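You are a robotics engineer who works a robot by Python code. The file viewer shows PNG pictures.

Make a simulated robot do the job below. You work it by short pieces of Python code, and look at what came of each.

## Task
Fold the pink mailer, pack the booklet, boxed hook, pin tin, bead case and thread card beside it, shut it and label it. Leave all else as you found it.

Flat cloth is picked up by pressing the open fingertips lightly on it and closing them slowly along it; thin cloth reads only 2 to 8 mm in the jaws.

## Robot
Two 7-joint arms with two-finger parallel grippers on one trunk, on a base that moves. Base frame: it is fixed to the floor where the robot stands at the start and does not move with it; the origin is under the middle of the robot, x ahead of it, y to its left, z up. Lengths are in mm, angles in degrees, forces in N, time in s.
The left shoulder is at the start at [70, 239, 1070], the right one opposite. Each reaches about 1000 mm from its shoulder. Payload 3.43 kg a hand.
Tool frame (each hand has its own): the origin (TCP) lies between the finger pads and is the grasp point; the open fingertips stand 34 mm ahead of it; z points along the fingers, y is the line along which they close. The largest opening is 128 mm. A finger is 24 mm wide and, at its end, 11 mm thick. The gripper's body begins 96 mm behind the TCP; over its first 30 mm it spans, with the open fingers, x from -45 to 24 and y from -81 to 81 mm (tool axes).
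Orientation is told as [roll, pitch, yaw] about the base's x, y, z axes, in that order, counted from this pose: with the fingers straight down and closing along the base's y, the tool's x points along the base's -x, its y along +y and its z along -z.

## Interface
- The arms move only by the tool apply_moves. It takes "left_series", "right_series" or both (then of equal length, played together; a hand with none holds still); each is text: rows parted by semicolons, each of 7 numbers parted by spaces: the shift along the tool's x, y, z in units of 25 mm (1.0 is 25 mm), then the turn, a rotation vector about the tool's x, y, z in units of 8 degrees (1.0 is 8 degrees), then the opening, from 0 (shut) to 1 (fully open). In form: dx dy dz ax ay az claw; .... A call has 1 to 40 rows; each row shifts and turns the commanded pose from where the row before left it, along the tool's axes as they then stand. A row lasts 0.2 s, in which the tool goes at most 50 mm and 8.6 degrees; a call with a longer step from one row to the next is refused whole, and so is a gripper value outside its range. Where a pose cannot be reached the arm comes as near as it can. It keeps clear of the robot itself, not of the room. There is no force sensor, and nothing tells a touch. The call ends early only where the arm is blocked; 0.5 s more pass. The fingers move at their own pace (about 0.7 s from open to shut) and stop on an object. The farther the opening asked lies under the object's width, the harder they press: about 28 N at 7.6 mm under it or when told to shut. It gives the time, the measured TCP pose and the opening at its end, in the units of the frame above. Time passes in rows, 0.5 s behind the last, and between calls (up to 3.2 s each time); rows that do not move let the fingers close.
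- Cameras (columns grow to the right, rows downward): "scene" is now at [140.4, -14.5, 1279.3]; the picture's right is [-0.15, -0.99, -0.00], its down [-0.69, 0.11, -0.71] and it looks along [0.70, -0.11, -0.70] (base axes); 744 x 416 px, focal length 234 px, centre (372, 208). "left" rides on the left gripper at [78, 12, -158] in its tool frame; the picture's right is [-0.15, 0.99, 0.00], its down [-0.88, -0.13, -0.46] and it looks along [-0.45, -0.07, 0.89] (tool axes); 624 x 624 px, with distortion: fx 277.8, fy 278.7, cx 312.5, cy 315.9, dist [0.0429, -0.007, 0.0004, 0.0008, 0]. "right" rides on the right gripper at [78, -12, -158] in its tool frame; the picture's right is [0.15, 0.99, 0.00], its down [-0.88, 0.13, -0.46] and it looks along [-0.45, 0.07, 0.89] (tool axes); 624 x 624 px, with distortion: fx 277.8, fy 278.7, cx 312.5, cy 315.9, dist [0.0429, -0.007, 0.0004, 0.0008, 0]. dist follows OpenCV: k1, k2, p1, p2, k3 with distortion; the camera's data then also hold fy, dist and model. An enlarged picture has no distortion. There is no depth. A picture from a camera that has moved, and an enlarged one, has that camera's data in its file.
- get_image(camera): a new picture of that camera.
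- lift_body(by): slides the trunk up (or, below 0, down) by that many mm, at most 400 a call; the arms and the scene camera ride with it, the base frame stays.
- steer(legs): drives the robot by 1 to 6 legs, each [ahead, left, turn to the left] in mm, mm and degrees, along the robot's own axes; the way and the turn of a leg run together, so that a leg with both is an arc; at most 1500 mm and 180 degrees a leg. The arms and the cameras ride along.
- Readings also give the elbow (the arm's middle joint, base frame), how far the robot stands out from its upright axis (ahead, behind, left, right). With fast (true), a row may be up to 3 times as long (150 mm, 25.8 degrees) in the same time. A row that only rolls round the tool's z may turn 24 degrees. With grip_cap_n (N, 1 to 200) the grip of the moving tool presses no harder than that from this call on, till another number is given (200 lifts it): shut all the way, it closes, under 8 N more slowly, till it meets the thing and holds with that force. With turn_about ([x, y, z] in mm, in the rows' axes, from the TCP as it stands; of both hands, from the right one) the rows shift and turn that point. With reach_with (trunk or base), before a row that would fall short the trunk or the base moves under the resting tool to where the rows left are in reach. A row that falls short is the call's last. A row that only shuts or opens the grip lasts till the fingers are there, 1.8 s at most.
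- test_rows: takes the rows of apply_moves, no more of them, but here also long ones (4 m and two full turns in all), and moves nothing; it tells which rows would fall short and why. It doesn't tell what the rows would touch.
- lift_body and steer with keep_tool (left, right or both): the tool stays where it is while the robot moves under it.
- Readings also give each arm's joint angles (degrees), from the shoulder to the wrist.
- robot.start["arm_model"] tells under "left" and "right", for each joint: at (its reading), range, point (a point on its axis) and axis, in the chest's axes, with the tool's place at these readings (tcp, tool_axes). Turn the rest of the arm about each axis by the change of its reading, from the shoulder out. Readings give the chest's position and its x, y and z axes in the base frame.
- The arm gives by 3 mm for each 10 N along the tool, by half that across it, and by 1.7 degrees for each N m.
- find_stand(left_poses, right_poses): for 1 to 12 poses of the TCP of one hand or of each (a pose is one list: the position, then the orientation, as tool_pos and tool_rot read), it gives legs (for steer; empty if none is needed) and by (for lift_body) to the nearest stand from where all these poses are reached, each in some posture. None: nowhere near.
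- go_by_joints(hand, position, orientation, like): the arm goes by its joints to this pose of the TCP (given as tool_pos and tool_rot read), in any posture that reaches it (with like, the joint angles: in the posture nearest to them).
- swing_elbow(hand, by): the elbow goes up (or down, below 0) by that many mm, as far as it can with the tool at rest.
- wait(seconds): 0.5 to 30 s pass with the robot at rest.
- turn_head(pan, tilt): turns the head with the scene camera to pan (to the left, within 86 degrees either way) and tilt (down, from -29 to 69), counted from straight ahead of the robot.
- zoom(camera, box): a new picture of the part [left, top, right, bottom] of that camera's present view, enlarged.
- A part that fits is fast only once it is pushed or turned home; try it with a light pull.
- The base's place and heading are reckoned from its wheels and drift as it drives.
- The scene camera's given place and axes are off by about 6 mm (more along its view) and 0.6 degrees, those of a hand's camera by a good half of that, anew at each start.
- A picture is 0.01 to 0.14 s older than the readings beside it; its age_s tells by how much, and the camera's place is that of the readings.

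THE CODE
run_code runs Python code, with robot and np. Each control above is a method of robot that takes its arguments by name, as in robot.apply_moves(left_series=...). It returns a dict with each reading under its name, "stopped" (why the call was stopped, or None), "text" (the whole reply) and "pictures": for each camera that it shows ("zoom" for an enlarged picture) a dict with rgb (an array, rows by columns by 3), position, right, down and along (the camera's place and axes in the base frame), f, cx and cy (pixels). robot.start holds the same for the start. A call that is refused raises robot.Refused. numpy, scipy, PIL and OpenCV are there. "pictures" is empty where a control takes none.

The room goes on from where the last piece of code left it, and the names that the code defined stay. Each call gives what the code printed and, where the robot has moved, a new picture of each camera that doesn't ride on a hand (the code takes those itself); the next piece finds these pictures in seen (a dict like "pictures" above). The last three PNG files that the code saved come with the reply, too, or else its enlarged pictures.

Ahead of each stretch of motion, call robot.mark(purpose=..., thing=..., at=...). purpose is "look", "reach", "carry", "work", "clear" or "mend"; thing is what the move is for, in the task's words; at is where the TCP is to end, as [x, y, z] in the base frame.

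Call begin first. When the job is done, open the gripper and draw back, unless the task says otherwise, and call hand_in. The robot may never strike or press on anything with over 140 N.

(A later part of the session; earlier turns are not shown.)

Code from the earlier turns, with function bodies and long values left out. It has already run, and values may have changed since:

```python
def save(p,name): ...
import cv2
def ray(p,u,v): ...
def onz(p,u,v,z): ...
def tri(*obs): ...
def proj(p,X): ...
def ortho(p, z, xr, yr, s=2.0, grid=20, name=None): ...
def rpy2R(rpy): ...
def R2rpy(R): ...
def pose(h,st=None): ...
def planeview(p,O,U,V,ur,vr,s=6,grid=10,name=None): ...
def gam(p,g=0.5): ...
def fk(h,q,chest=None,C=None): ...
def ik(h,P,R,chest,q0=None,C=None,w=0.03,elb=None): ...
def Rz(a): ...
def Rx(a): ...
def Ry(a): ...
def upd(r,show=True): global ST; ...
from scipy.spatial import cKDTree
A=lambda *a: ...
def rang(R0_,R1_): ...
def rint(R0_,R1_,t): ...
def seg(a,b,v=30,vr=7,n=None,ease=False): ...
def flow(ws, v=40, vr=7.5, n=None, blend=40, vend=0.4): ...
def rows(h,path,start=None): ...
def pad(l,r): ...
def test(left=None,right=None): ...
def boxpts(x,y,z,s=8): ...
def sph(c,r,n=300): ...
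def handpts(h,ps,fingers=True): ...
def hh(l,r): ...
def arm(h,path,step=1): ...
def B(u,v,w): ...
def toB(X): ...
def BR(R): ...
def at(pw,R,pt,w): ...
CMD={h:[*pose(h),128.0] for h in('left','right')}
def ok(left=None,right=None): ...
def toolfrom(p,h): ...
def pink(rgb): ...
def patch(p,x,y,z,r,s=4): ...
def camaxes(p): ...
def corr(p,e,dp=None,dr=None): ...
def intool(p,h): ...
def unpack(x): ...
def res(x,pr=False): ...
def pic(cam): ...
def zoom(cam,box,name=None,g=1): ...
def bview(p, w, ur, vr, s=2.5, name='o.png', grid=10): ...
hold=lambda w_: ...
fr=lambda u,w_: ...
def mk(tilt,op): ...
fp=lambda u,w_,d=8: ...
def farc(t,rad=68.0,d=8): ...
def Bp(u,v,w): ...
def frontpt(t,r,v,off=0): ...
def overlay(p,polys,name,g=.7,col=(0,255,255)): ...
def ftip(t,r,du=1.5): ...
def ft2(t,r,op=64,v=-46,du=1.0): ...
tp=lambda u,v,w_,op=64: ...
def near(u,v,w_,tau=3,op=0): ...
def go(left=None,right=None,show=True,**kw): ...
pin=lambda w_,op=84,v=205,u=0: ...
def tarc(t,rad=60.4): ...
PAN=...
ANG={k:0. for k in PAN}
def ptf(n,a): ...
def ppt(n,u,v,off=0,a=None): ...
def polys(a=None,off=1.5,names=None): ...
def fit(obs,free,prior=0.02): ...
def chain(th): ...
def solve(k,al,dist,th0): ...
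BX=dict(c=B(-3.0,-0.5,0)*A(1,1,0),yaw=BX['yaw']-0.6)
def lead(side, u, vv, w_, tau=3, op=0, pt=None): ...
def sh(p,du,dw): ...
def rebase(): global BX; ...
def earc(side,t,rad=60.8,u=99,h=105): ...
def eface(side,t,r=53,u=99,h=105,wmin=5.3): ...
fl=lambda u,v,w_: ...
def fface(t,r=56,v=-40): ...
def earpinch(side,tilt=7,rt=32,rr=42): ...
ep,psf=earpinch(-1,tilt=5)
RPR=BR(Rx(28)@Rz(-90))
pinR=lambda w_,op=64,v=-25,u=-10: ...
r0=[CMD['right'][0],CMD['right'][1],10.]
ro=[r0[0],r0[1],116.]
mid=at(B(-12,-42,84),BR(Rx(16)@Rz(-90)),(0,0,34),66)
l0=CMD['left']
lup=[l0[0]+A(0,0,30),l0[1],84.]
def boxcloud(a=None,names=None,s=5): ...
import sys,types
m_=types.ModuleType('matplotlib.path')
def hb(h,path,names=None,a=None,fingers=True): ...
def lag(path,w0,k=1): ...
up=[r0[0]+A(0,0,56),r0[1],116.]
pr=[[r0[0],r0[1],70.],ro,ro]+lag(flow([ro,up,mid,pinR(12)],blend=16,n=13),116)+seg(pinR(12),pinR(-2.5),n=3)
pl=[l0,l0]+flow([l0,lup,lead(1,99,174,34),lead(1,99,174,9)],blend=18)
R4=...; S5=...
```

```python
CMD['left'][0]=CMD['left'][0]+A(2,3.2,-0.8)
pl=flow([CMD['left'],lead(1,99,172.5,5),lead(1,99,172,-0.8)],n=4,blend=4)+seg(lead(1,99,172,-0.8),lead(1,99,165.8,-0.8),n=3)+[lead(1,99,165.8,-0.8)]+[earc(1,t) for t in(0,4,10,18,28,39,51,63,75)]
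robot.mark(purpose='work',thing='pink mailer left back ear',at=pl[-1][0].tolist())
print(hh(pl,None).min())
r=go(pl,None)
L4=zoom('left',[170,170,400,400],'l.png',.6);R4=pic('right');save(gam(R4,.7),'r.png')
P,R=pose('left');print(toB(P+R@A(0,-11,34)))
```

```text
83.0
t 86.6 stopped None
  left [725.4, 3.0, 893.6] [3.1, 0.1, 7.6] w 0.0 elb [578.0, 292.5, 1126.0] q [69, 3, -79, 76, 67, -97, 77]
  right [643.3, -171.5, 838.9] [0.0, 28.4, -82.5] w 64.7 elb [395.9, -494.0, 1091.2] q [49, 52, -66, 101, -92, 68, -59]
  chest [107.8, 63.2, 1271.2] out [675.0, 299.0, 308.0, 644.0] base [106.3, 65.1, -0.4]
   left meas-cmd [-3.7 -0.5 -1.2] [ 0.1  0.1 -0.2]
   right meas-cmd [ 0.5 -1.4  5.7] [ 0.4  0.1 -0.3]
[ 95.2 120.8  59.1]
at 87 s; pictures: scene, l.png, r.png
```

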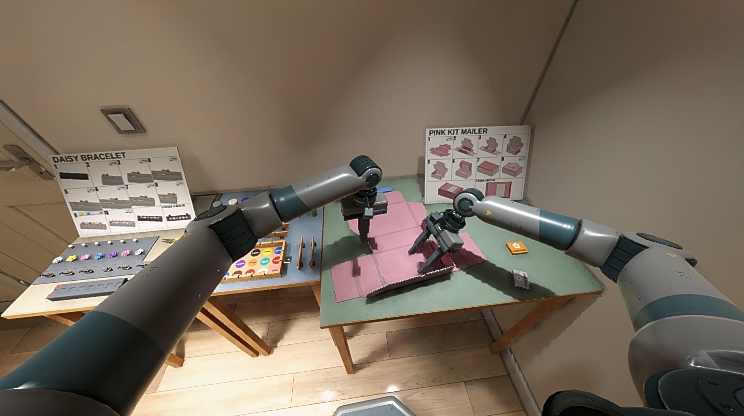

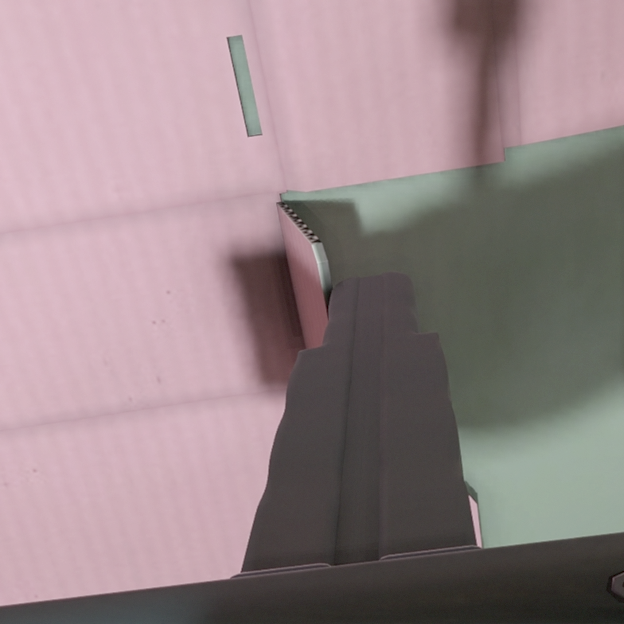

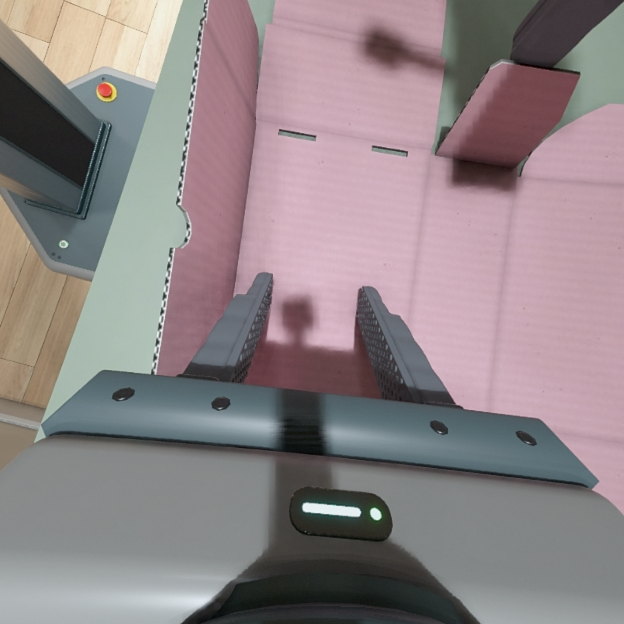

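```python
CMD['left'][0]=CMD['left'][0]+A(-1.5,0,-0.6)
ANG.update(front=74,ebL=88)
pl=[eface(1,t,r_) for t,r_ in((86,57),(102,55),(120,54),(138,53),(155,53),(168,53),(176,53),(180,53),(180,53))]
ep,psf=earpinch(1,tilt=6)
m1=at(B(-104,147,84),BR(Ry(-4)@Rz(-75)),(0,0,34),0)
pl+=flow([pl[-1],lead(1,99,56,40),lead(1,92,68,84),m1,psf(-31,147,0)],blend=18)
print(len(pl),hh(pl,None));print(hb('left',pl[9:],['front','efL','ebL']))
print(hh(ep,None),hh([psf(56,64,116)],None))
robot.mark(purpose='work',thing='pink mailer left back ear',at=pl[7][0].tolist())
if ok(pl,None):
    r=go(pl[:12],None,show=False)
    robot.mark(purpose='reach',thing='pink mailer left front ear',at=pl[-1][0].tolist())
    r=go(pl[12:],None)
    L4=zoom('left',[110,20,510,420]);R4=pic('right');S5=zoom('scene',[315,200,515,320])
    overlay(L4,polys(),'l.png');overlay(S5,polys(),'o1.png');overlay(R4,polys(),'r.png')
```

```text
25 [ 76.  69.  65.  52.  42.  33.  30.  30.  30.  36.  48.  53.  32.  19.  19.  13.  21.  32.  58.  83. 103. 116. 114. 109. 106.]
[28. 26. 24. 22. 23. 34. 49. 66. 50. 34. 22. 18. 19.  2.  5.  6.]
[106. 106. 107. 105. 100.  90.  77.  66.  54.  41.  32.  25.  23.  23.  23.  23.] [23.]
test: every row is in reach
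t 92.6 stopped None
  left [519.9, -8.9, 863.9] [5.9, 0.5, -82.5] w 0.0 elb [573.7, 315.6, 1118.7] q [70, 6, -98, 113, 62, -92, 26]
  right [643.2, -171.4, 838.9] [0.0, 28.3, -82.5] w 64.3 elb [396.0, -492.9, 1093.0] q [49, 52, -66, 101, -92, 69, -58]
  chest [106.4, 61.7, 1269.1] out [618.0, 299.0, 322.0, 644.0] base [106.3, 65.2, -0.4]
   left meas-cmd [-3.4 -1.5  0. ] [ 0.5  0.2 -0.3]
   right meas-cmd [ 0.4 -1.3  5.7] [ 0.3  0.  -0.3]
at 93 s; pictures: scene, l.png, o1.png, r.png
```

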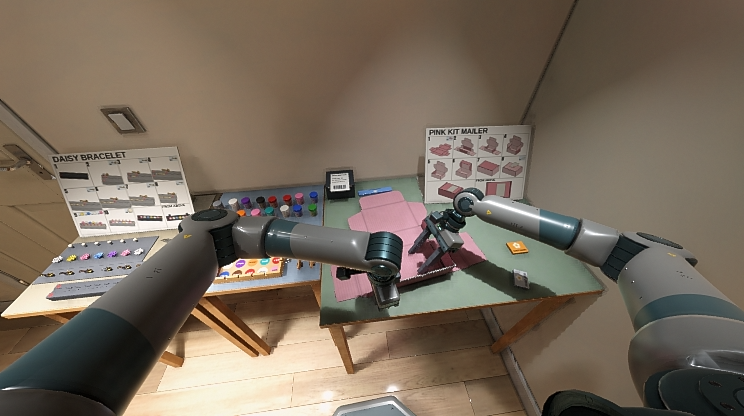

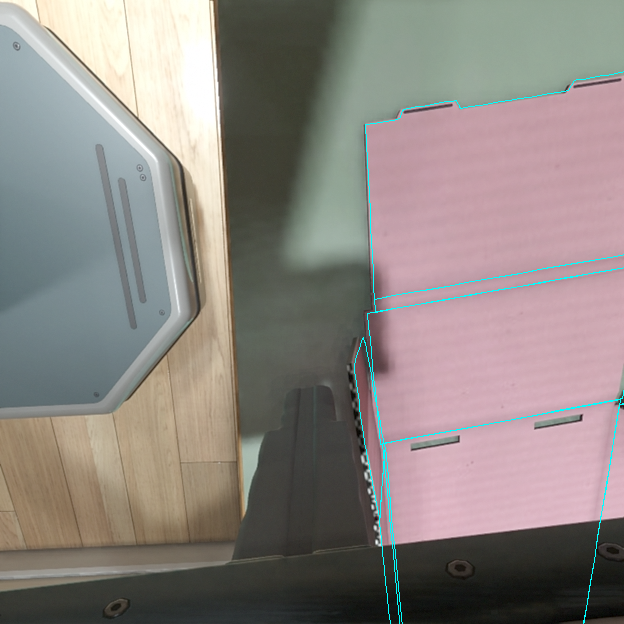

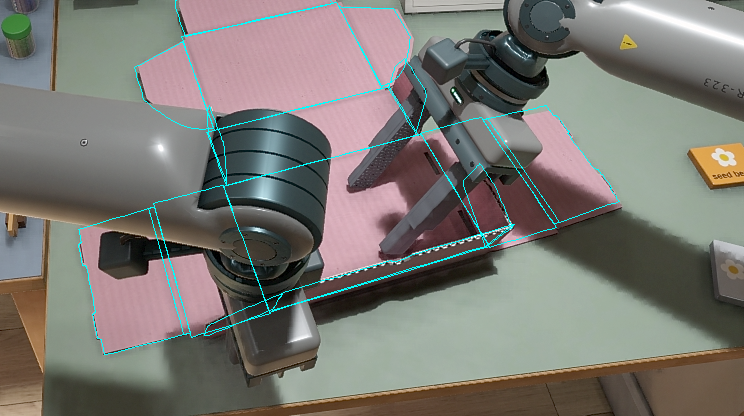

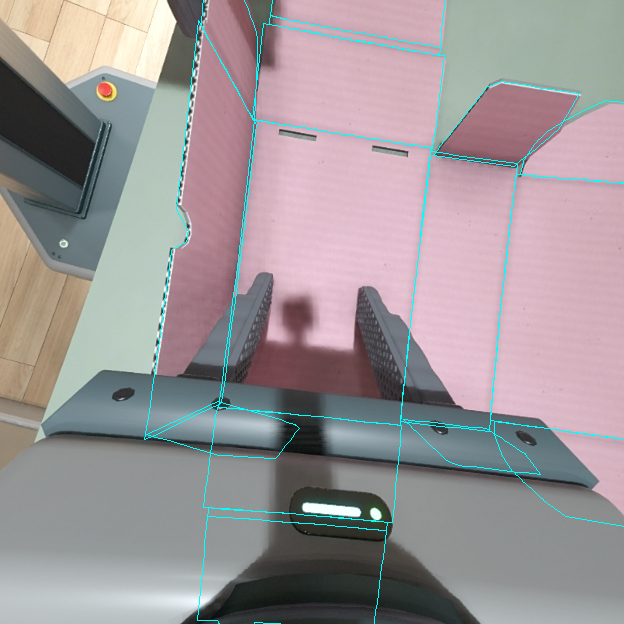

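```python
CMD['left'][0]=CMD['left'][0]+A(-2.6,-1.0,0)
ep,psf=earpinch(1,tilt=6)
pl=ep
robot.mark(purpose='work',thing='pink mailer left front ear',at=pl[-1][0].tolist())
if ok(pl,None):
    r=go(pl,None,grip_cap_n=14)
    L4=zoom('left',[160,100,460,400]);R4=pic('right')
    overlay(L4,polys(names=['base','front']),'l.png');overlay(R4,polys(names=['base','front']),'r.png')
```

```text
test: every row is in reach
t 96.6 stopped None
  left [567.9, -86.6, 868.5] [6.1, 0.3, -82.3] w 9.7 elb [576.0, 242.8, 1126.7] q [71, -3, -96, 97, 64, -90, 19]
  right [643.5, -171.2, 838.9] [0.0, 28.3, -82.6] w 64.0 elb [396.0, -492.9, 1093.0] q [49, 52, -66, 101, -92, 69, -58]
  chest [106.7, 61.5, 1269.1] out [618.0, 299.0, 301.0, 644.0] base [106.3, 65.2, -0.4]
   left meas-cmd [ 2.8 -1.1  1.4] [ 0.3 -0.1 -0.1]
   right meas-cmd [ 0.7 -1.1  5.7] [ 0.3  0.  -0.4]
at 97 s; pictures: scene, l.png, r.png
```

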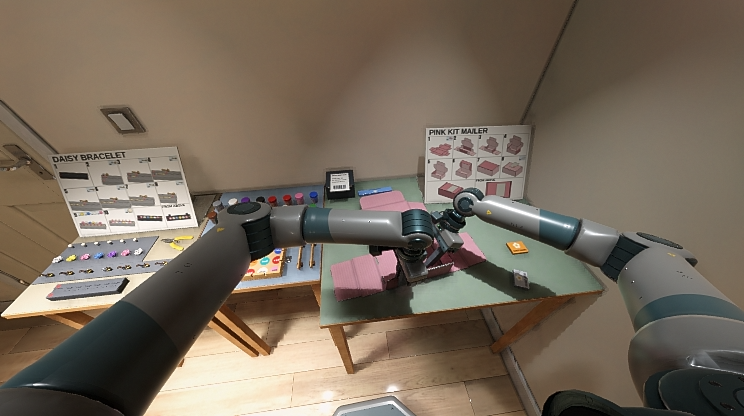

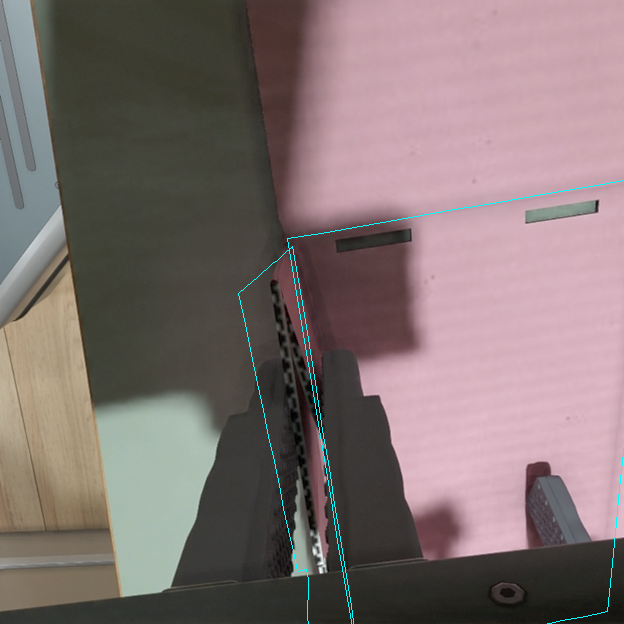

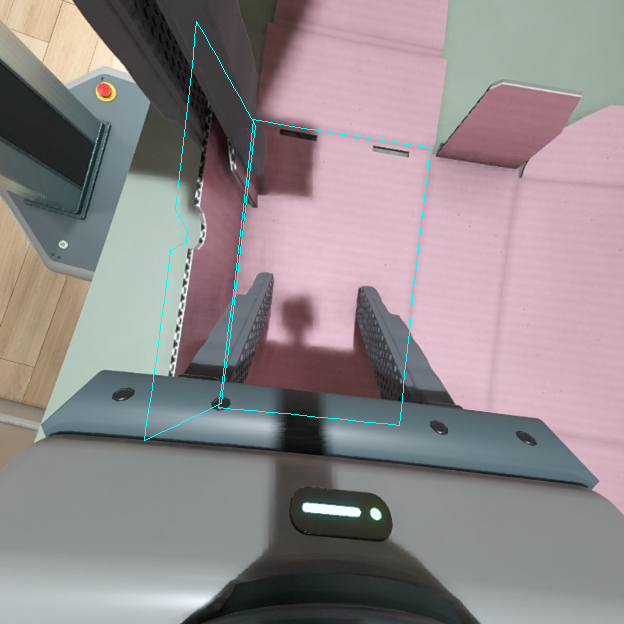

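```python
CMD['left'][0]=CMD['left'][0]+A(1.5,-0.4,0.4)
def lev(u,w_,tau=10,op=100,v=107): return at(B(u,v,w_),BR(Ry(tau)@Rz(-90)),(0,op/2,34),op)
def levarc(t,d,**k):
    a=np.radians(t);r_=68.3-d*2.7/39;return lev(68.7+r_*np.cos(a)-d*np.sin(a),1.5+r_*np.sin(a)+d*np.cos(a),**k)
l0=[CMD['left'][0],CMD['left'][1],10.];lo=[l0[0],l0[1],116.];up=[l0[0]+A(0,0,56),l0[1],116.]
ANG.update(efL=85)
pl=[[l0[0],l0[1],70.],lo,lo]+flow([lo,up,lev(60,88,4,108,90),lev(143,82,10,104,106),lev(142,29,10,104,106)],blend=16,v=36)
print(len(pl),hh(pl,None));print(hb('left',pl,['front','efL','ebL','lid','dL']));arm('left',pl,5)
ra=[levarc(t,27+8*t/88,op=104,v=106) for t in(0,6,14,23,32,41,50,59,68,76,83,88)]
print(hh(ra,None));arm('left',ra,4)
for t,p in zip((0,6,14,23,32,41,50,59,68,76,83,88),ra):
    a=dict(ANG);a.update(back=t,lid=5+7*t/88)
    P_,R_,w_=p;T=cKDTree(boxcloud(a,['ebL','efL','front']));nf=boxpts((-12,12),(-w_/2-11,-w_/2),(-9,34),3)@R_.T+P_
    print(t,'near finger',round(T.query(nf)[0].min()),'lid',hb('left',[p],['lid','tuck','dL'],a),'right hand',hb('right',[CMD['right']],['lid','tuck','dR','ebR','back'],a))
```

```text
13 [22. 22. 22. 22. 22. 29. 39. 49. 56. 64. 72. 73. 74.]
[21. 35. 35. 35. 38. 28. 22. 21. 19. 18. 21.  8.  7.]
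   0 [567. -86. 868.] [71, -3, -95, 96, 65, -90, 18] 0.0 [ 574.  247. 1125.]
   5 [584. -78. 924.] [75, -1, -90, 97, 71, -93, 16] 0.0 [ 585.  258. 1158.]
   10 [731. -20. 912.] [74, 0, -83, 63, 82, -92, -20] 0.0 [ 587.  268. 1160.]
   12 [730. -21. 872.] [72, -1, -84, 60, 81, -90, -22] 0.0 [ 580.  262. 1139.]
[71. 69. 67. 65. 65. 65. 65. 65. 65. 65. 65. 65.]
   0 [723. -21. 871.] [71, 0, -84, 62, 80, -90, -20] 0.0 [ 580.  266. 1136.]
   4 [697. -25. 904.] [73, 2, -83, 71, 82, -92, -14] 0.0 [ 584.  282. 1147.]
   8 [651. -31. 918.] [72, 4, -83, 81, 82, -94, -5] 0.0 [ 584.  295. 1144.]
   11 [625. -35. 911.] [71, 4, -84, 86, 81, -93, -1] 0.0 [ 581.  298. 1135.]
0 near finger 36 lid [24.] right hand [33.]
6 near finger 34 lid [24.] right hand [32.]
14 near finger 32 lid [23.] right hand [29.]
23 near finger 27 lid [22.] right hand [24.]
32 near finger 22 lid [22.] right hand [18.]
41 near finger 20 lid [21.] right hand [15.]
50 near finger 21 lid [21.] right hand [16.]
59 near finger 21 lid [22.] right hand [19.]
68 near finger 19 lid [6.] right hand [22.]
76 near finger 17 lid [1.] right hand [16.]
83 near finger 16 lid [0.] right hand [0.]
88 near finger 15 lid [1.] right hand [1.]
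at 97 s; pictures: none, as the robot has not moved
```

```python
pl=[[l0[0],l0[1],70.],lo,lo]+flow([lo,up,lev(60,88,4,108,90),lev(145,82,10,104,106),lev(143,29,10,104,106)],blend=14,v=36)
robot.mark(purpose='reach',thing='pink mailer back wall',at=pl[-1][0].tolist())
if ok(pl,None):
    r=go(pl,None)
    L4=zoom('left',[130,130,500,430]);R4=pic('right');S5=zoom('scene',[315,180,515,320])
    overlay(L4,polys(),'l.png');overlay(R4,polys(),'r.png');overlay(S5,polys(),'o1.png')
    P,R=pose('left');print(toB(P+R@A(0,52,34)))
```

```text
test: every row is in reach
t 101.0 stopped None
  left [729.8, -19.7, 870.4] [-9.9, 0.3, -82.5] w 104.6 elb [583.3, 268.1, 1145.6] q [73, 0, -87, 62, 82, -88, -21]
  right [643.5, -171.2, 838.9] [0.0, 28.4, -82.6] w 64.0 elb [396.0, -492.9, 1093.0] q [49, 52, -66, 101, -92, 69, -58]
  chest [107.2, 61.6, 1268.8] out [726.0, 299.0, 299.0, 644.0] base [106.3, 65.2, -0.4]
   left meas-cmd [-1.3  0.7 -1.1] [ 0.3 -0.1 -0.3]
   right meas-cmd [ 0.7 -1.1  5.7] [ 0.4  0.1 -0.4]
[141.9 106.9  28. ]
at 101 s; pictures: scene, l.png, r.png, o1.png
```

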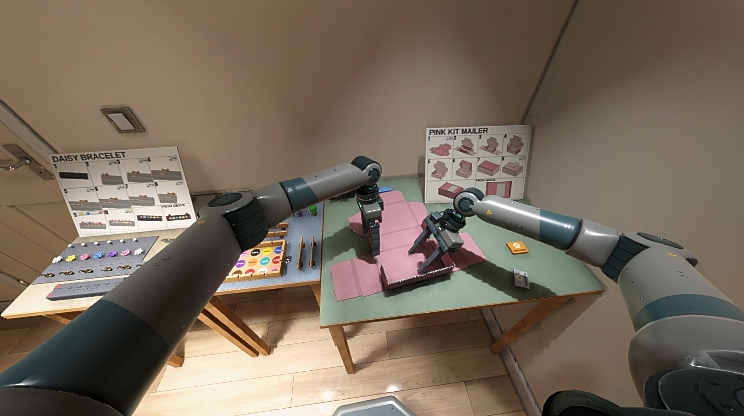

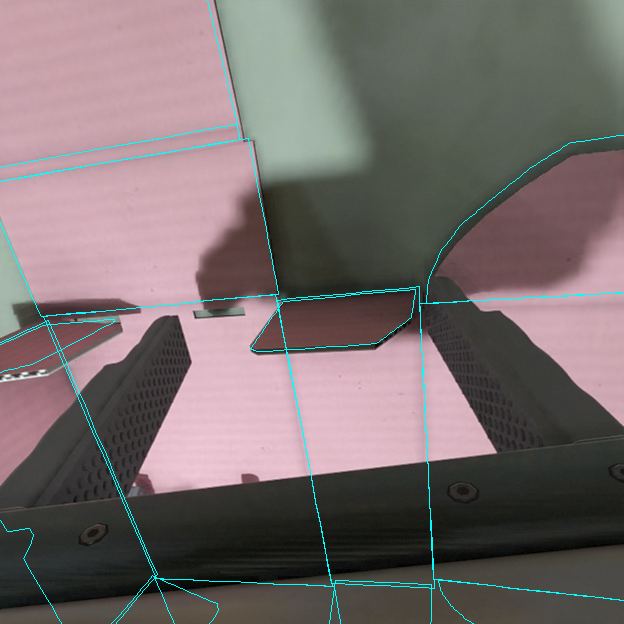

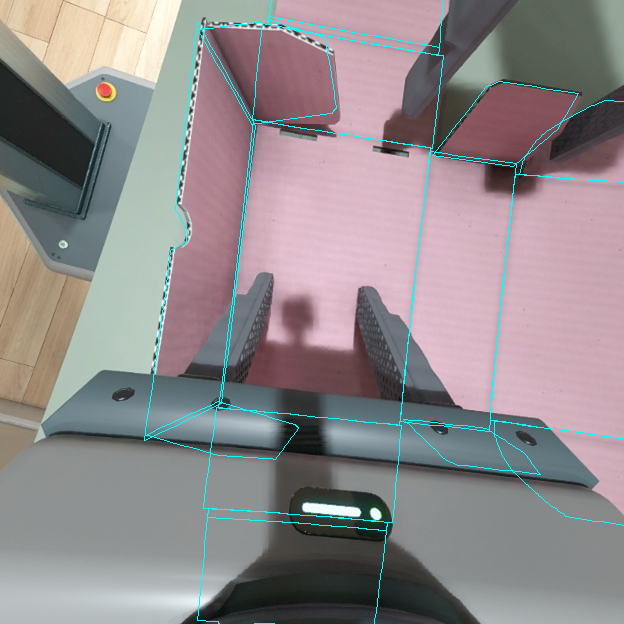

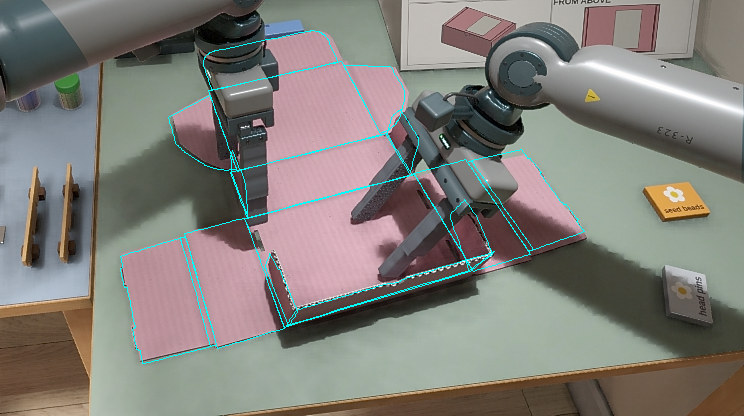

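```python
pl=[levarc(t,27+8*t/88,op=104,v=106) for t in(0,5,12,21,31,41,50)]
robot.mark(purpose='work',thing='pink mailer back wall',at=pl[-1][0].tolist())
r=go(pl,None)
L4=zoom('left',[130,130,500,430]);R4=pic('right');S5=zoom('scene',[315,160,515,320])
ANG.update(back=50,lid=0,tuck=3,efL=89,efR=89)
overlay(L4,polys(),'l.png');overlay(R4,polys(),'r.png');overlay(S5,polys(),'o1.png')
```

```text
t 102.9 stopped None
  left [676.8, -28.0, 916.7] [-8.9, 0.2, -82.4] w 105.4 elb [587.9, 296.3, 1158.7] q [74, 3, -85, 78, 83, -92, -8]
  right [642.8, -172.2, 837.8] [0.0, 28.4, -82.1] w 63.2 elb [396.0, -492.9, 1093.0] q [49, 52, -66, 101, -92, 69, -59]
  chest [106.8, 61.9, 1268.9] out [663.0, 299.0, 307.0, 644.0] base [106.3, 65.2, -0.4]
   left meas-cmd [ 1.2 -0.   1.8] [ 0.3 -1.1 -0.2]
   right meas-cmd [-0.  -2.1  4.6] [0.4 0.1 0.1]
at 103 s; pictures: scene, l.png, r.png, o1.png
```

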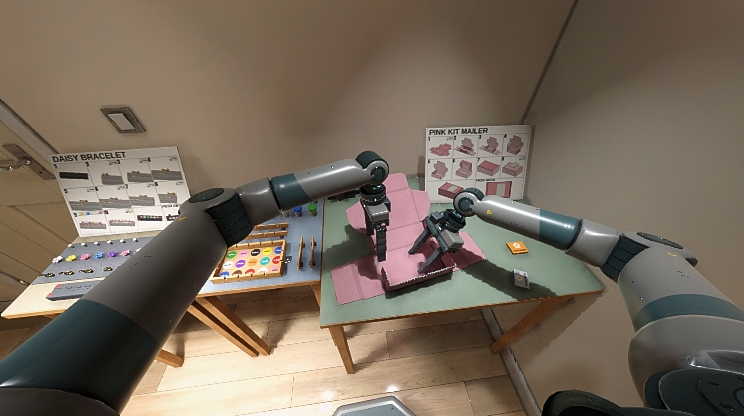

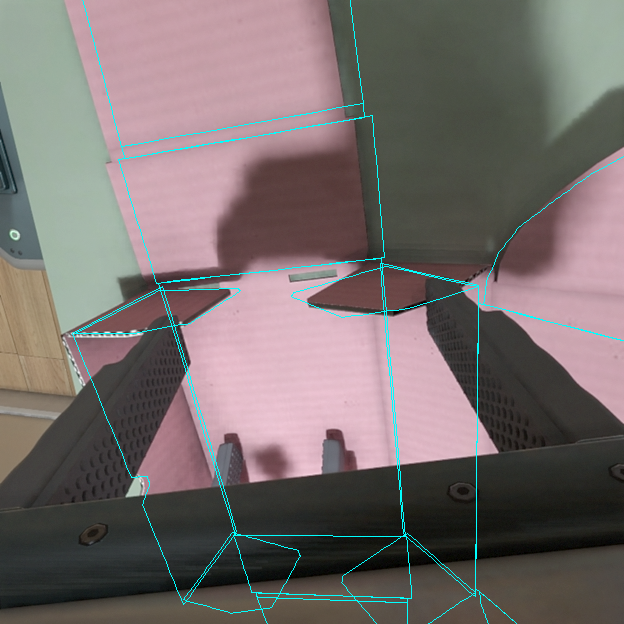

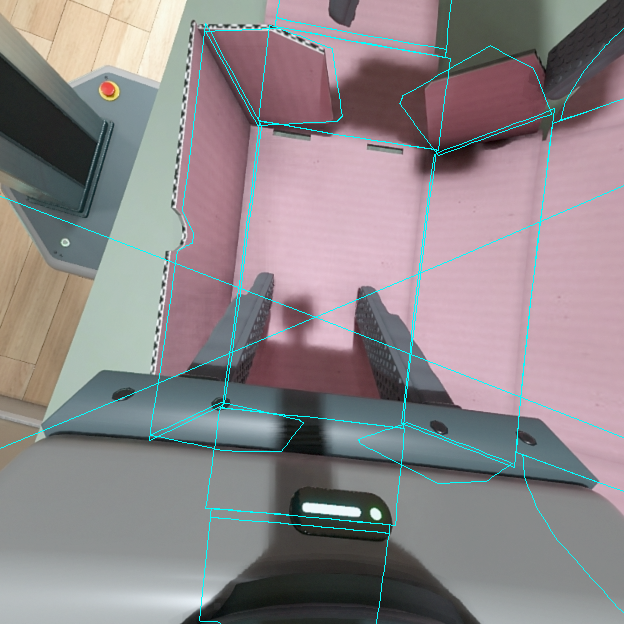

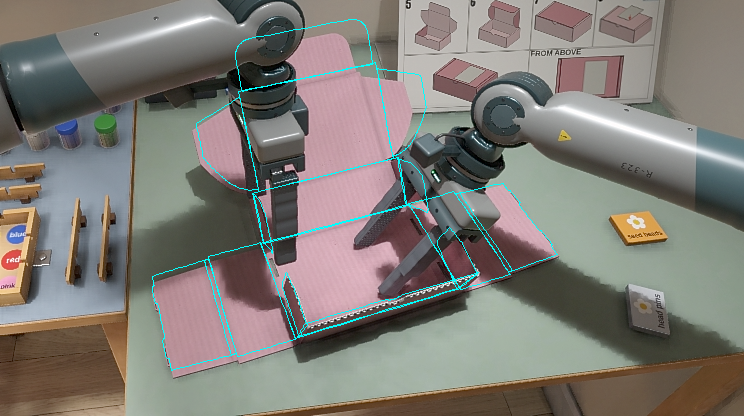

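```python
R5=zoom('right',[400,10,600,210],'r.png',.6);L5=zoom('left',[290,230,450,390],'l.png',.6);save(gam(S5,.7),'o1.png')
```

```text
at 103 s; pictures: r.png, l.png, o1.png
```

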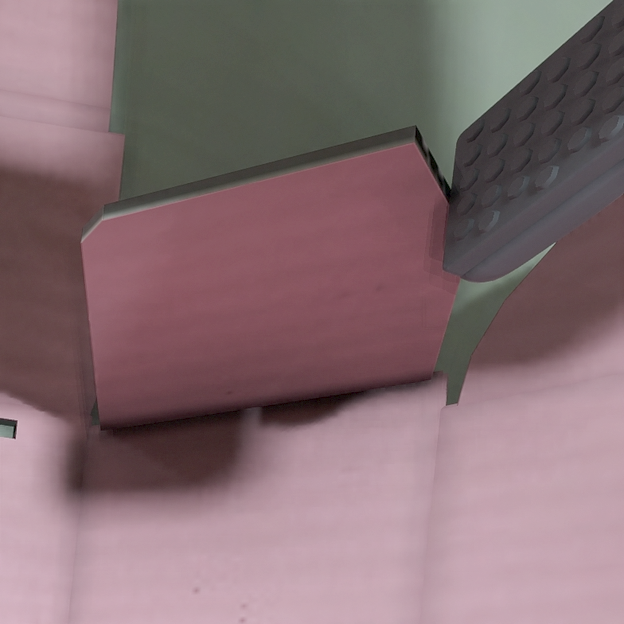

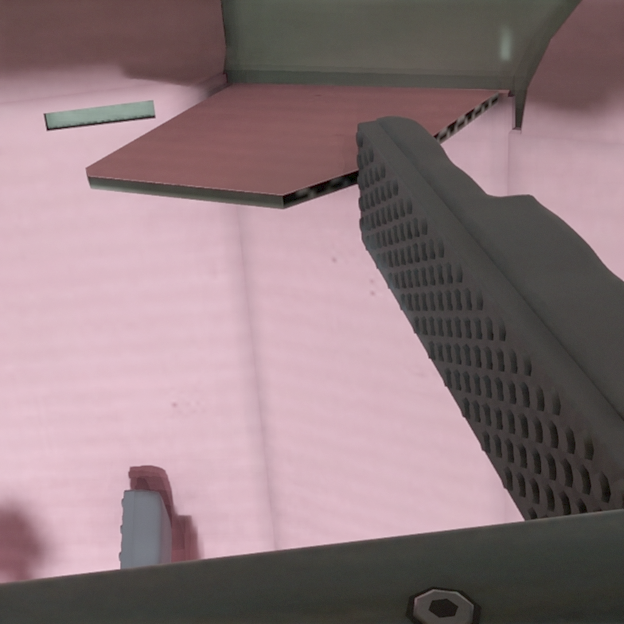

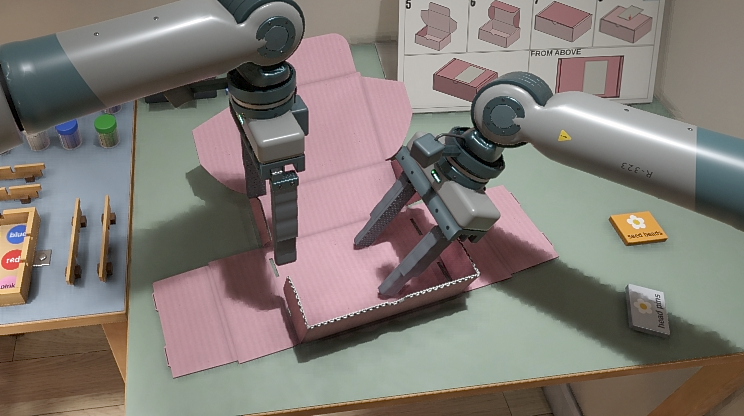

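```python
ANG.update(back=38)
fit([(R5,'ebL',76,169,1.5,(104,216)),(R5,'ebL',121.5,169,1.5,(413,139)),(R5,'ebL',71.7,165,1.5,(82,241)),(R5,'dL',141.5,96.5,1.5,(458,404)),(L5,'ebL',121.5,169,-1.5,(284,195)),(L5,'ebL',76,169,-1.5,(90,177)),(L5,'base',22,103.5,1.5,(44,113)),(L5,'base',50.3,99,1.5,(156,118)),
 (S5,'iL',-63,253.5,1.5,(174,376)),(S5,'iR',-63,-253.5,1.5,(558,256)),(S5,'dR',243,-158.5,1.5,(404,83)),(S5,'lid',272,-96.5,1.5,(357,72)),(S5,'dL',243,158.5,1.5,(192,130)),(S5,'tuck',336,-70,1.5,(334,33)),(S5,'front',-139.3,105,0,(306,329)),(S5,'front',-139.3,-105,0,(478,274))],['du','dv','dyaw','back','lid','tuck','ebL','front'])
overlay(S5,polys(),'o1.png');overlay(L4,polys(),'l.png')
P,R=pose('left');X=toB(P+R@A(0,52.5,34));R_,t_=ptf('ebL',ANG);print(X,'in ear frame',R_.T@(X-t_))
```

```text
{'du': np.float64(-5.5), 'dv': np.float64(1.1), 'dyaw': np.float64(0.8), 'back': np.float64(30.0), 'lid': np.float64(4.9), 'tuck': np.float64(16.4), 'ebL': np.float64(90.4), 'front': np.float64(76.6)} res [1.1 0.6 1.  0.7 1.3 1.8 1.1 1.1 2.7 1.  0.6 3.1 2.3 0.6 1.9 2.6]
[ 89.5 105.8  75. ] in ear frame [129.5 154.7   1.3]
at 103 s; pictures: o1.png, l.png
```

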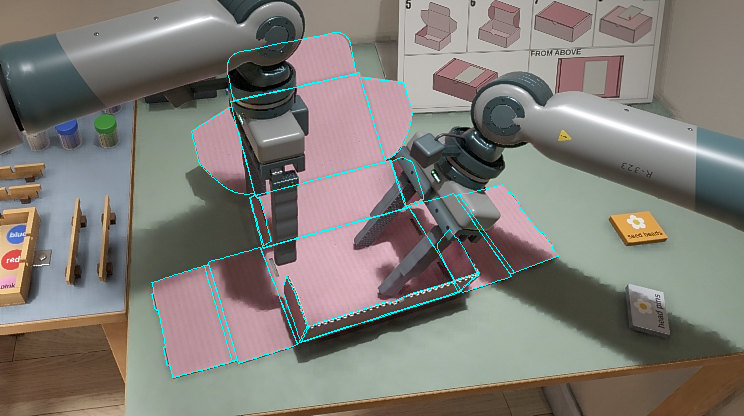

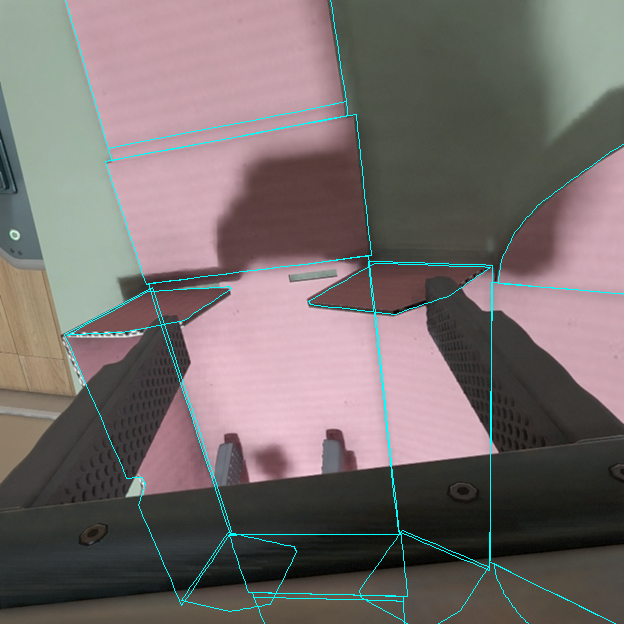

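```python
rebase();ANG.update(tuck=6)
def lev2(t,tau=10,op=104,v=105,dr=2.3,du=0):
    a=np.radians(t);R=BR(Ry(tau)@Rz(-90))
    if t<63-tau: r_,d,pt=60.8,49.7,(0,op/2,34)
    else: r_,d,pt=65.2,39.9,(0,op/2+11,34)
    k=1-dr/np.hypot(r_,d);r_*=k;d*=k
    return at(B(68.7+du+r_*np.cos(a)-d*np.sin(a),v,1.5+r_*np.sin(a)+d*np.cos(a)),R,pt,op)
pl=[lev2(t,du=-(t-30)/30) for t in(35,43,51,58,62)]
print(toB(CMD['left'][0]),[toB(p[0]).round(1) for p in pl])
robot.mark(purpose='work',thing='pink mailer back wall',at=pl[-1][0].tolist())
r=go(pl,None)
L4=zoom('left',[130,130,500,430]);R4=pic('right');S5=zoom('scene',[315,140,515,320])
ANG.update(back=62,lid=8)
overlay(L4,polys(),'l.png');overlay(R4,polys(names=['base','front','back','ebL','efL']),'r.png');overlay(S5,polys(),'o1.png')
```

```text
{'c': array([ 643. , -138.3,    0. ]), 'yaw': np.float64(8.555272101349448)}
[ 48.7 104.2 114.9] [array([ 43.9, 105. , 117.4]), array([ 33.2, 105. , 119.5]), array([ 22.3, 105. , 120.2]), array([ 12.3, 105. , 120.1]), array([  7. , 105. , 119.9])]
t 104.3 stopped None
  left [635.3, -33.3, 922.5] [-9.2, 0.1, -81.4] w 104.8 elb [587.0, 302.1, 1152.5] q [74, 4, -86, 86, 83, -92, 0]
  right [642.7, -172.2, 837.8] [0.0, 28.4, -82.1] w 63.2 elb [397.0, -495.1, 1089.3] q [49, 52, -66, 101, -91, 69, -59]
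  chest [107.3, 63.0, 1268.3] out [623.0, 299.0, 310.0, 644.0] base [106.3, 65.2, -0.4]
   left meas-cmd [1.  0.1 2.6] [ 0.2 -0.8  0. ]
   right meas-cmd [-0.1 -2.1  4.6] [0.4 0.1 0.1]
at 104 s; pictures: scene, l.png, r.png, o1.png
```

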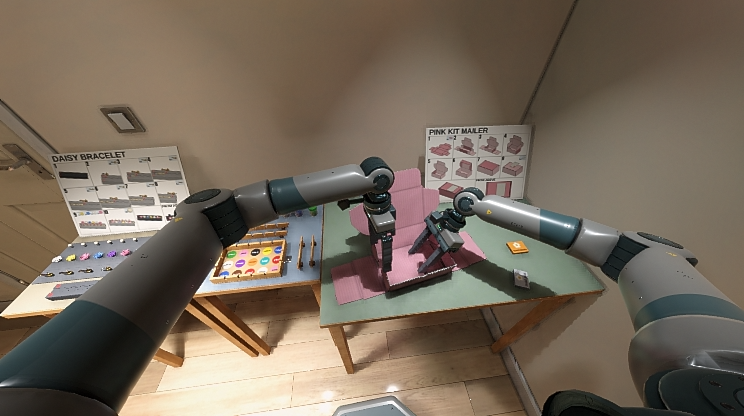

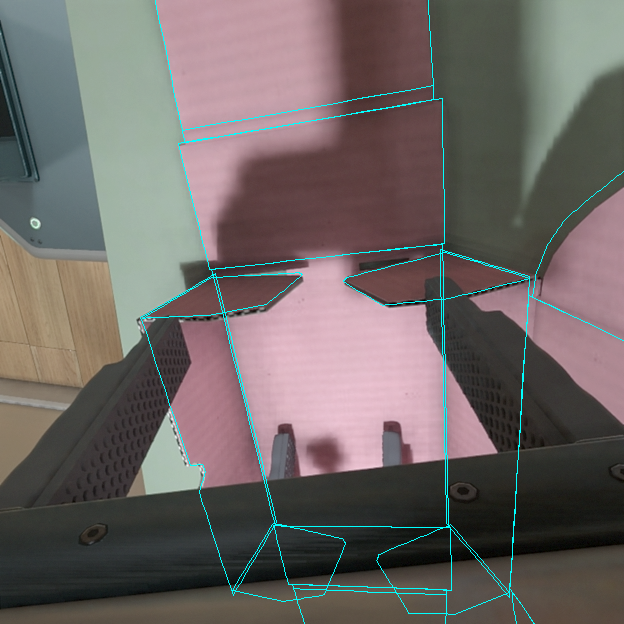

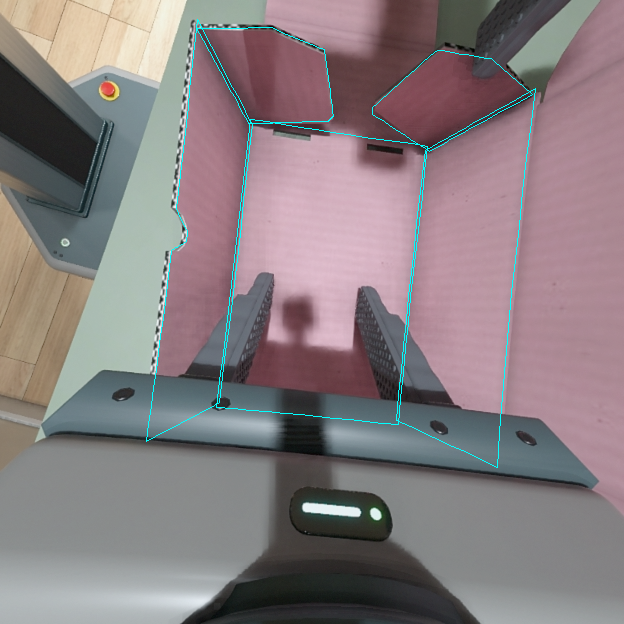

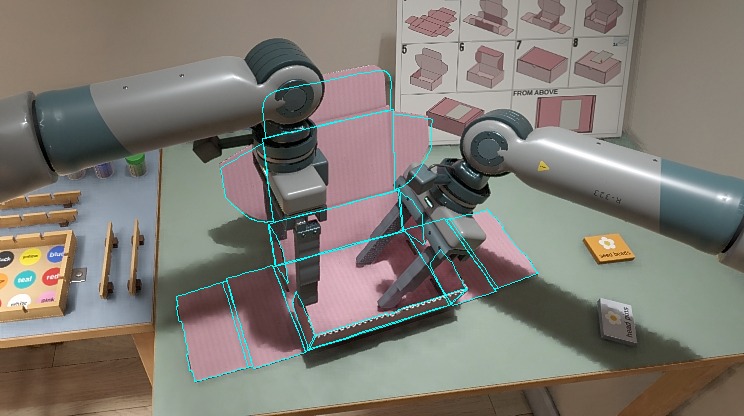

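```python
pl=lag([lev2(t,op=o,du=-1) for t,o in((67,98),(72,90),(77,82),(81,74),(84,68),(84,68))],104)
robot.mark(purpose='work',thing='pink mailer back wall',at=pl[-1][0].tolist())
r=go(pl,None)
L4=zoom('left',[130,130,500,430]);R4=pic('right');S5=zoom('scene',[315,140,515,320])
ANG.update(back=84,lid=0,front=74)
overlay(L4,polys(),'l.png');overlay(R4,polys(names=['base','front','back','ebL','efL']),'r.png');overlay(S5,polys(),'o1.png')
P,R=pose('left');print(toB(P+R@A(0,45,34)),toB(P+R@A(0,-39.5,34)),toB(ppt('efL',-134.3,144)),toB(ppt('ebL',134.3,144)))
```

```text
t 106.2 stopped None
  left [623.1, -35.6, 912.0] [-9.5, 0.4, -81.5] w 67.6 elb [583.1, 298.8, 1145.0] q [73, 4, -86, 87, 83, -92, 2]
  right [642.7, -172.2, 837.8] [-0.1, 28.4, -82.2] w 63.2 elb [397.0, -495.1, 1089.3] q [49, 52, -66, 101, -91, 69, -59]
  chest [106.8, 62.9, 1268.3] out [617.0, 299.0, 310.0, 644.0] base [106.3, 65.2, -0.4]
   left meas-cmd [-1.7 -0.8  2.3] [ 0.5 -0.4 -0.1]
   right meas-cmd [-0.1 -2.1  4.6] [0.4 0.1 0.1]
[ 34.4 104.7  71. ] [-48.9 104.7  85. ] [-49.3 105.7  75.3] [ 36.8 104.8  70.8]
at 106 s; pictures: scene, l.png, r.png, o1.png
```

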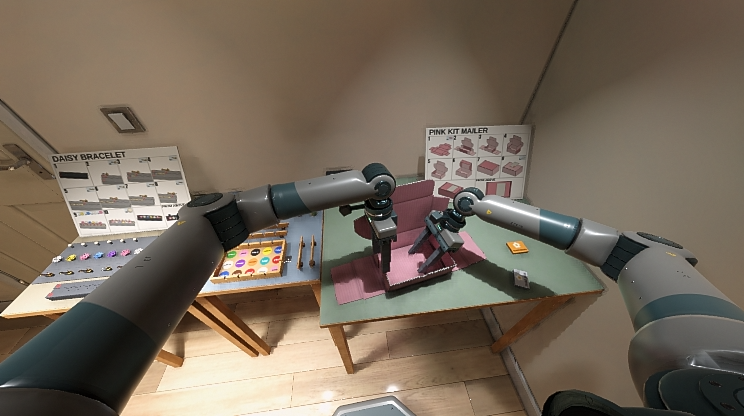

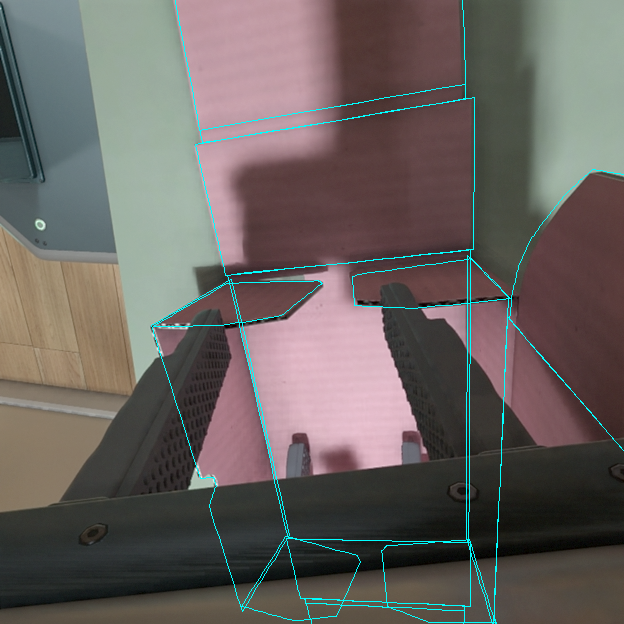

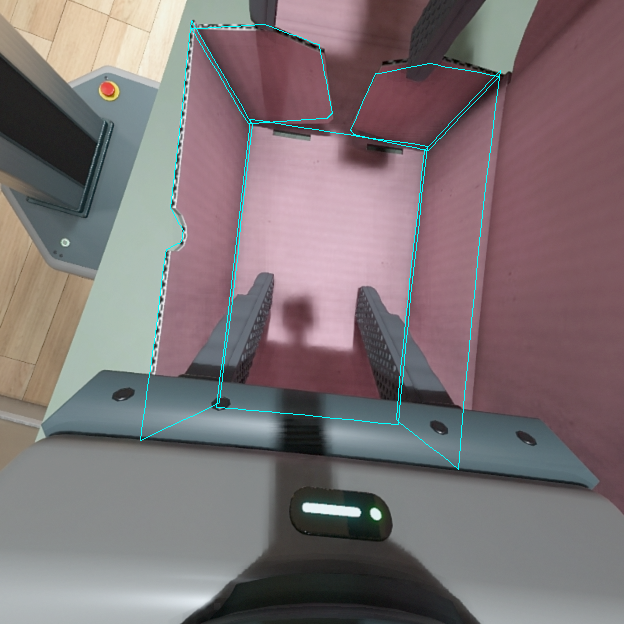

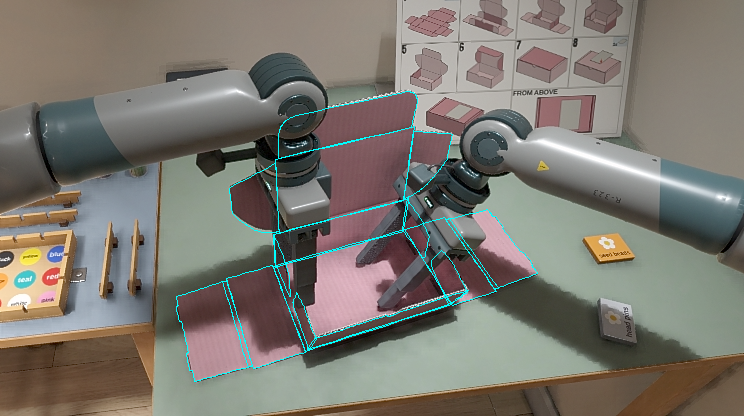

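```python
def two(uf,wf,un,wn,v=105):
    op=np.hypot(uf-un,wn-wf)-16.5;tau=np.degrees(np.arctan2(wn-wf,uf-un))
    return at(B(uf,v,wf),BR(Ry(tau)@Rz(-90)),(0,op/2+11,34),op)
pl=lag([two(35,67.8,-48,76),two(33.5,66.5,-43.5,72),two(32,65.3,-38,68.5),two(30.5,64.2,-33,66.3),two(29.5,63.5,-29.5,65.3),two(29.5,63.5,-29.5,65.3)],68)
print([round(p[2],1) for p in pl])
robot.mark(purpose='work',thing='pink mailer front and back walls',at=pl[-1][0].tolist())
r=go(pl,None)
L4=zoom('left',[130,130,500,430]);R4=pic('right');S5=zoom('scene',[315,140,515,320])
ANG.update(back=90,lid=-4,front=90)
overlay(L4,polys(),'l.png');overlay(R4,polys(names=['base','front','back','ebL','efL']),'r.png');overlay(S5,polys(),'o1.png')
```

```text
[68, 66.9, 60.7, 53.6, 47.0, 42.5]
t 107.8 stopped None
  left [625.3, -33.7, 902.7] [-1.7, 0.1, -81.3] w 42.6 elb [584.6, 305.3, 1149.0] q [74, 4, -89, 92, 75, -90, 7]
  right [642.8, -172.1, 837.8] [-0.1, 28.4, -82.2] w 63.2 elb [397.0, -495.1, 1089.3] q [49, 52, -66, 101, -91, 69, -59]
  chest [106.8, 63.8, 1267.7] out [617.0, 299.0, 311.0, 644.0] base [106.3, 65.2, -0.4]
   left meas-cmd [-0.4  1.   4.2] [ 0.1 -0.   0.1]
   right meas-cmd [-0.  -2.   4.6] [0.4 0.1 0.1]
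at 108 s; pictures: scene, l.png, r.png, o1.png
```

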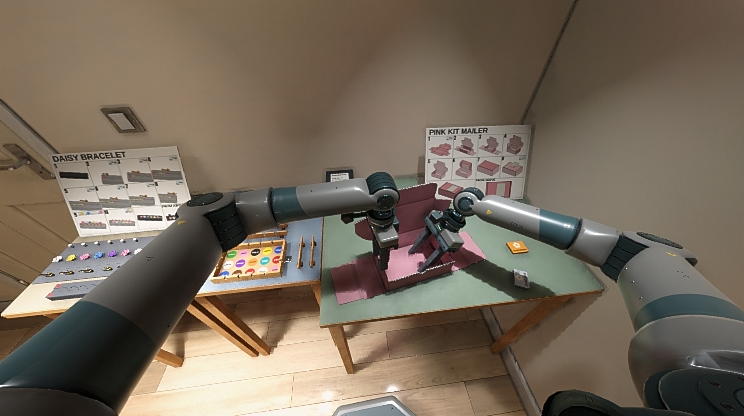

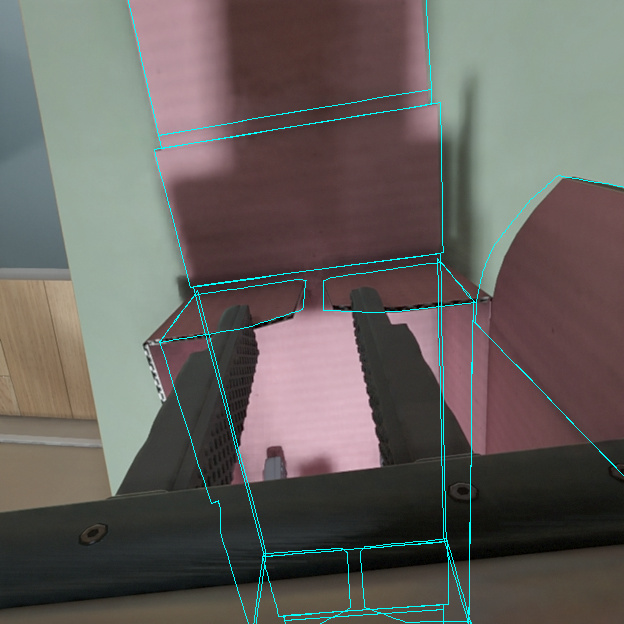

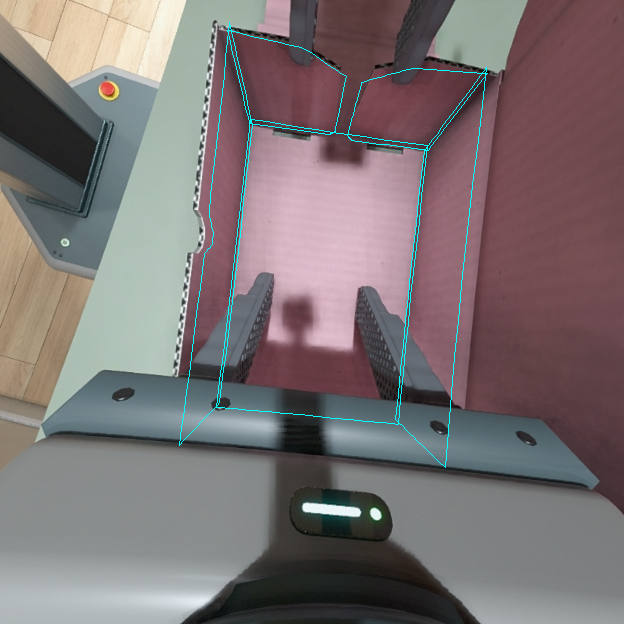

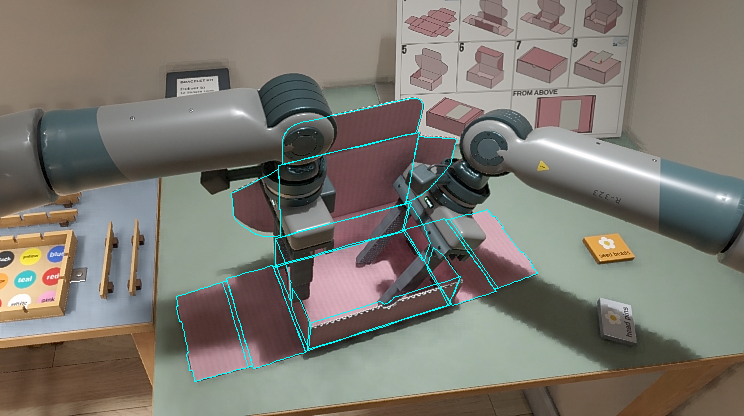

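```python
R5=zoom('right',[200,0,520,200]);save(gam(R5,.6),'r.png');overlay(R5,polys(names=['base','front','back','ebL','efL']),'o1.png',.6)
L5=zoom('left',[200,230,440,350]);save(gam(L5,.6),'l.png')
```

```text
at 108 s; pictures: r.png, o1.png, l.png
```

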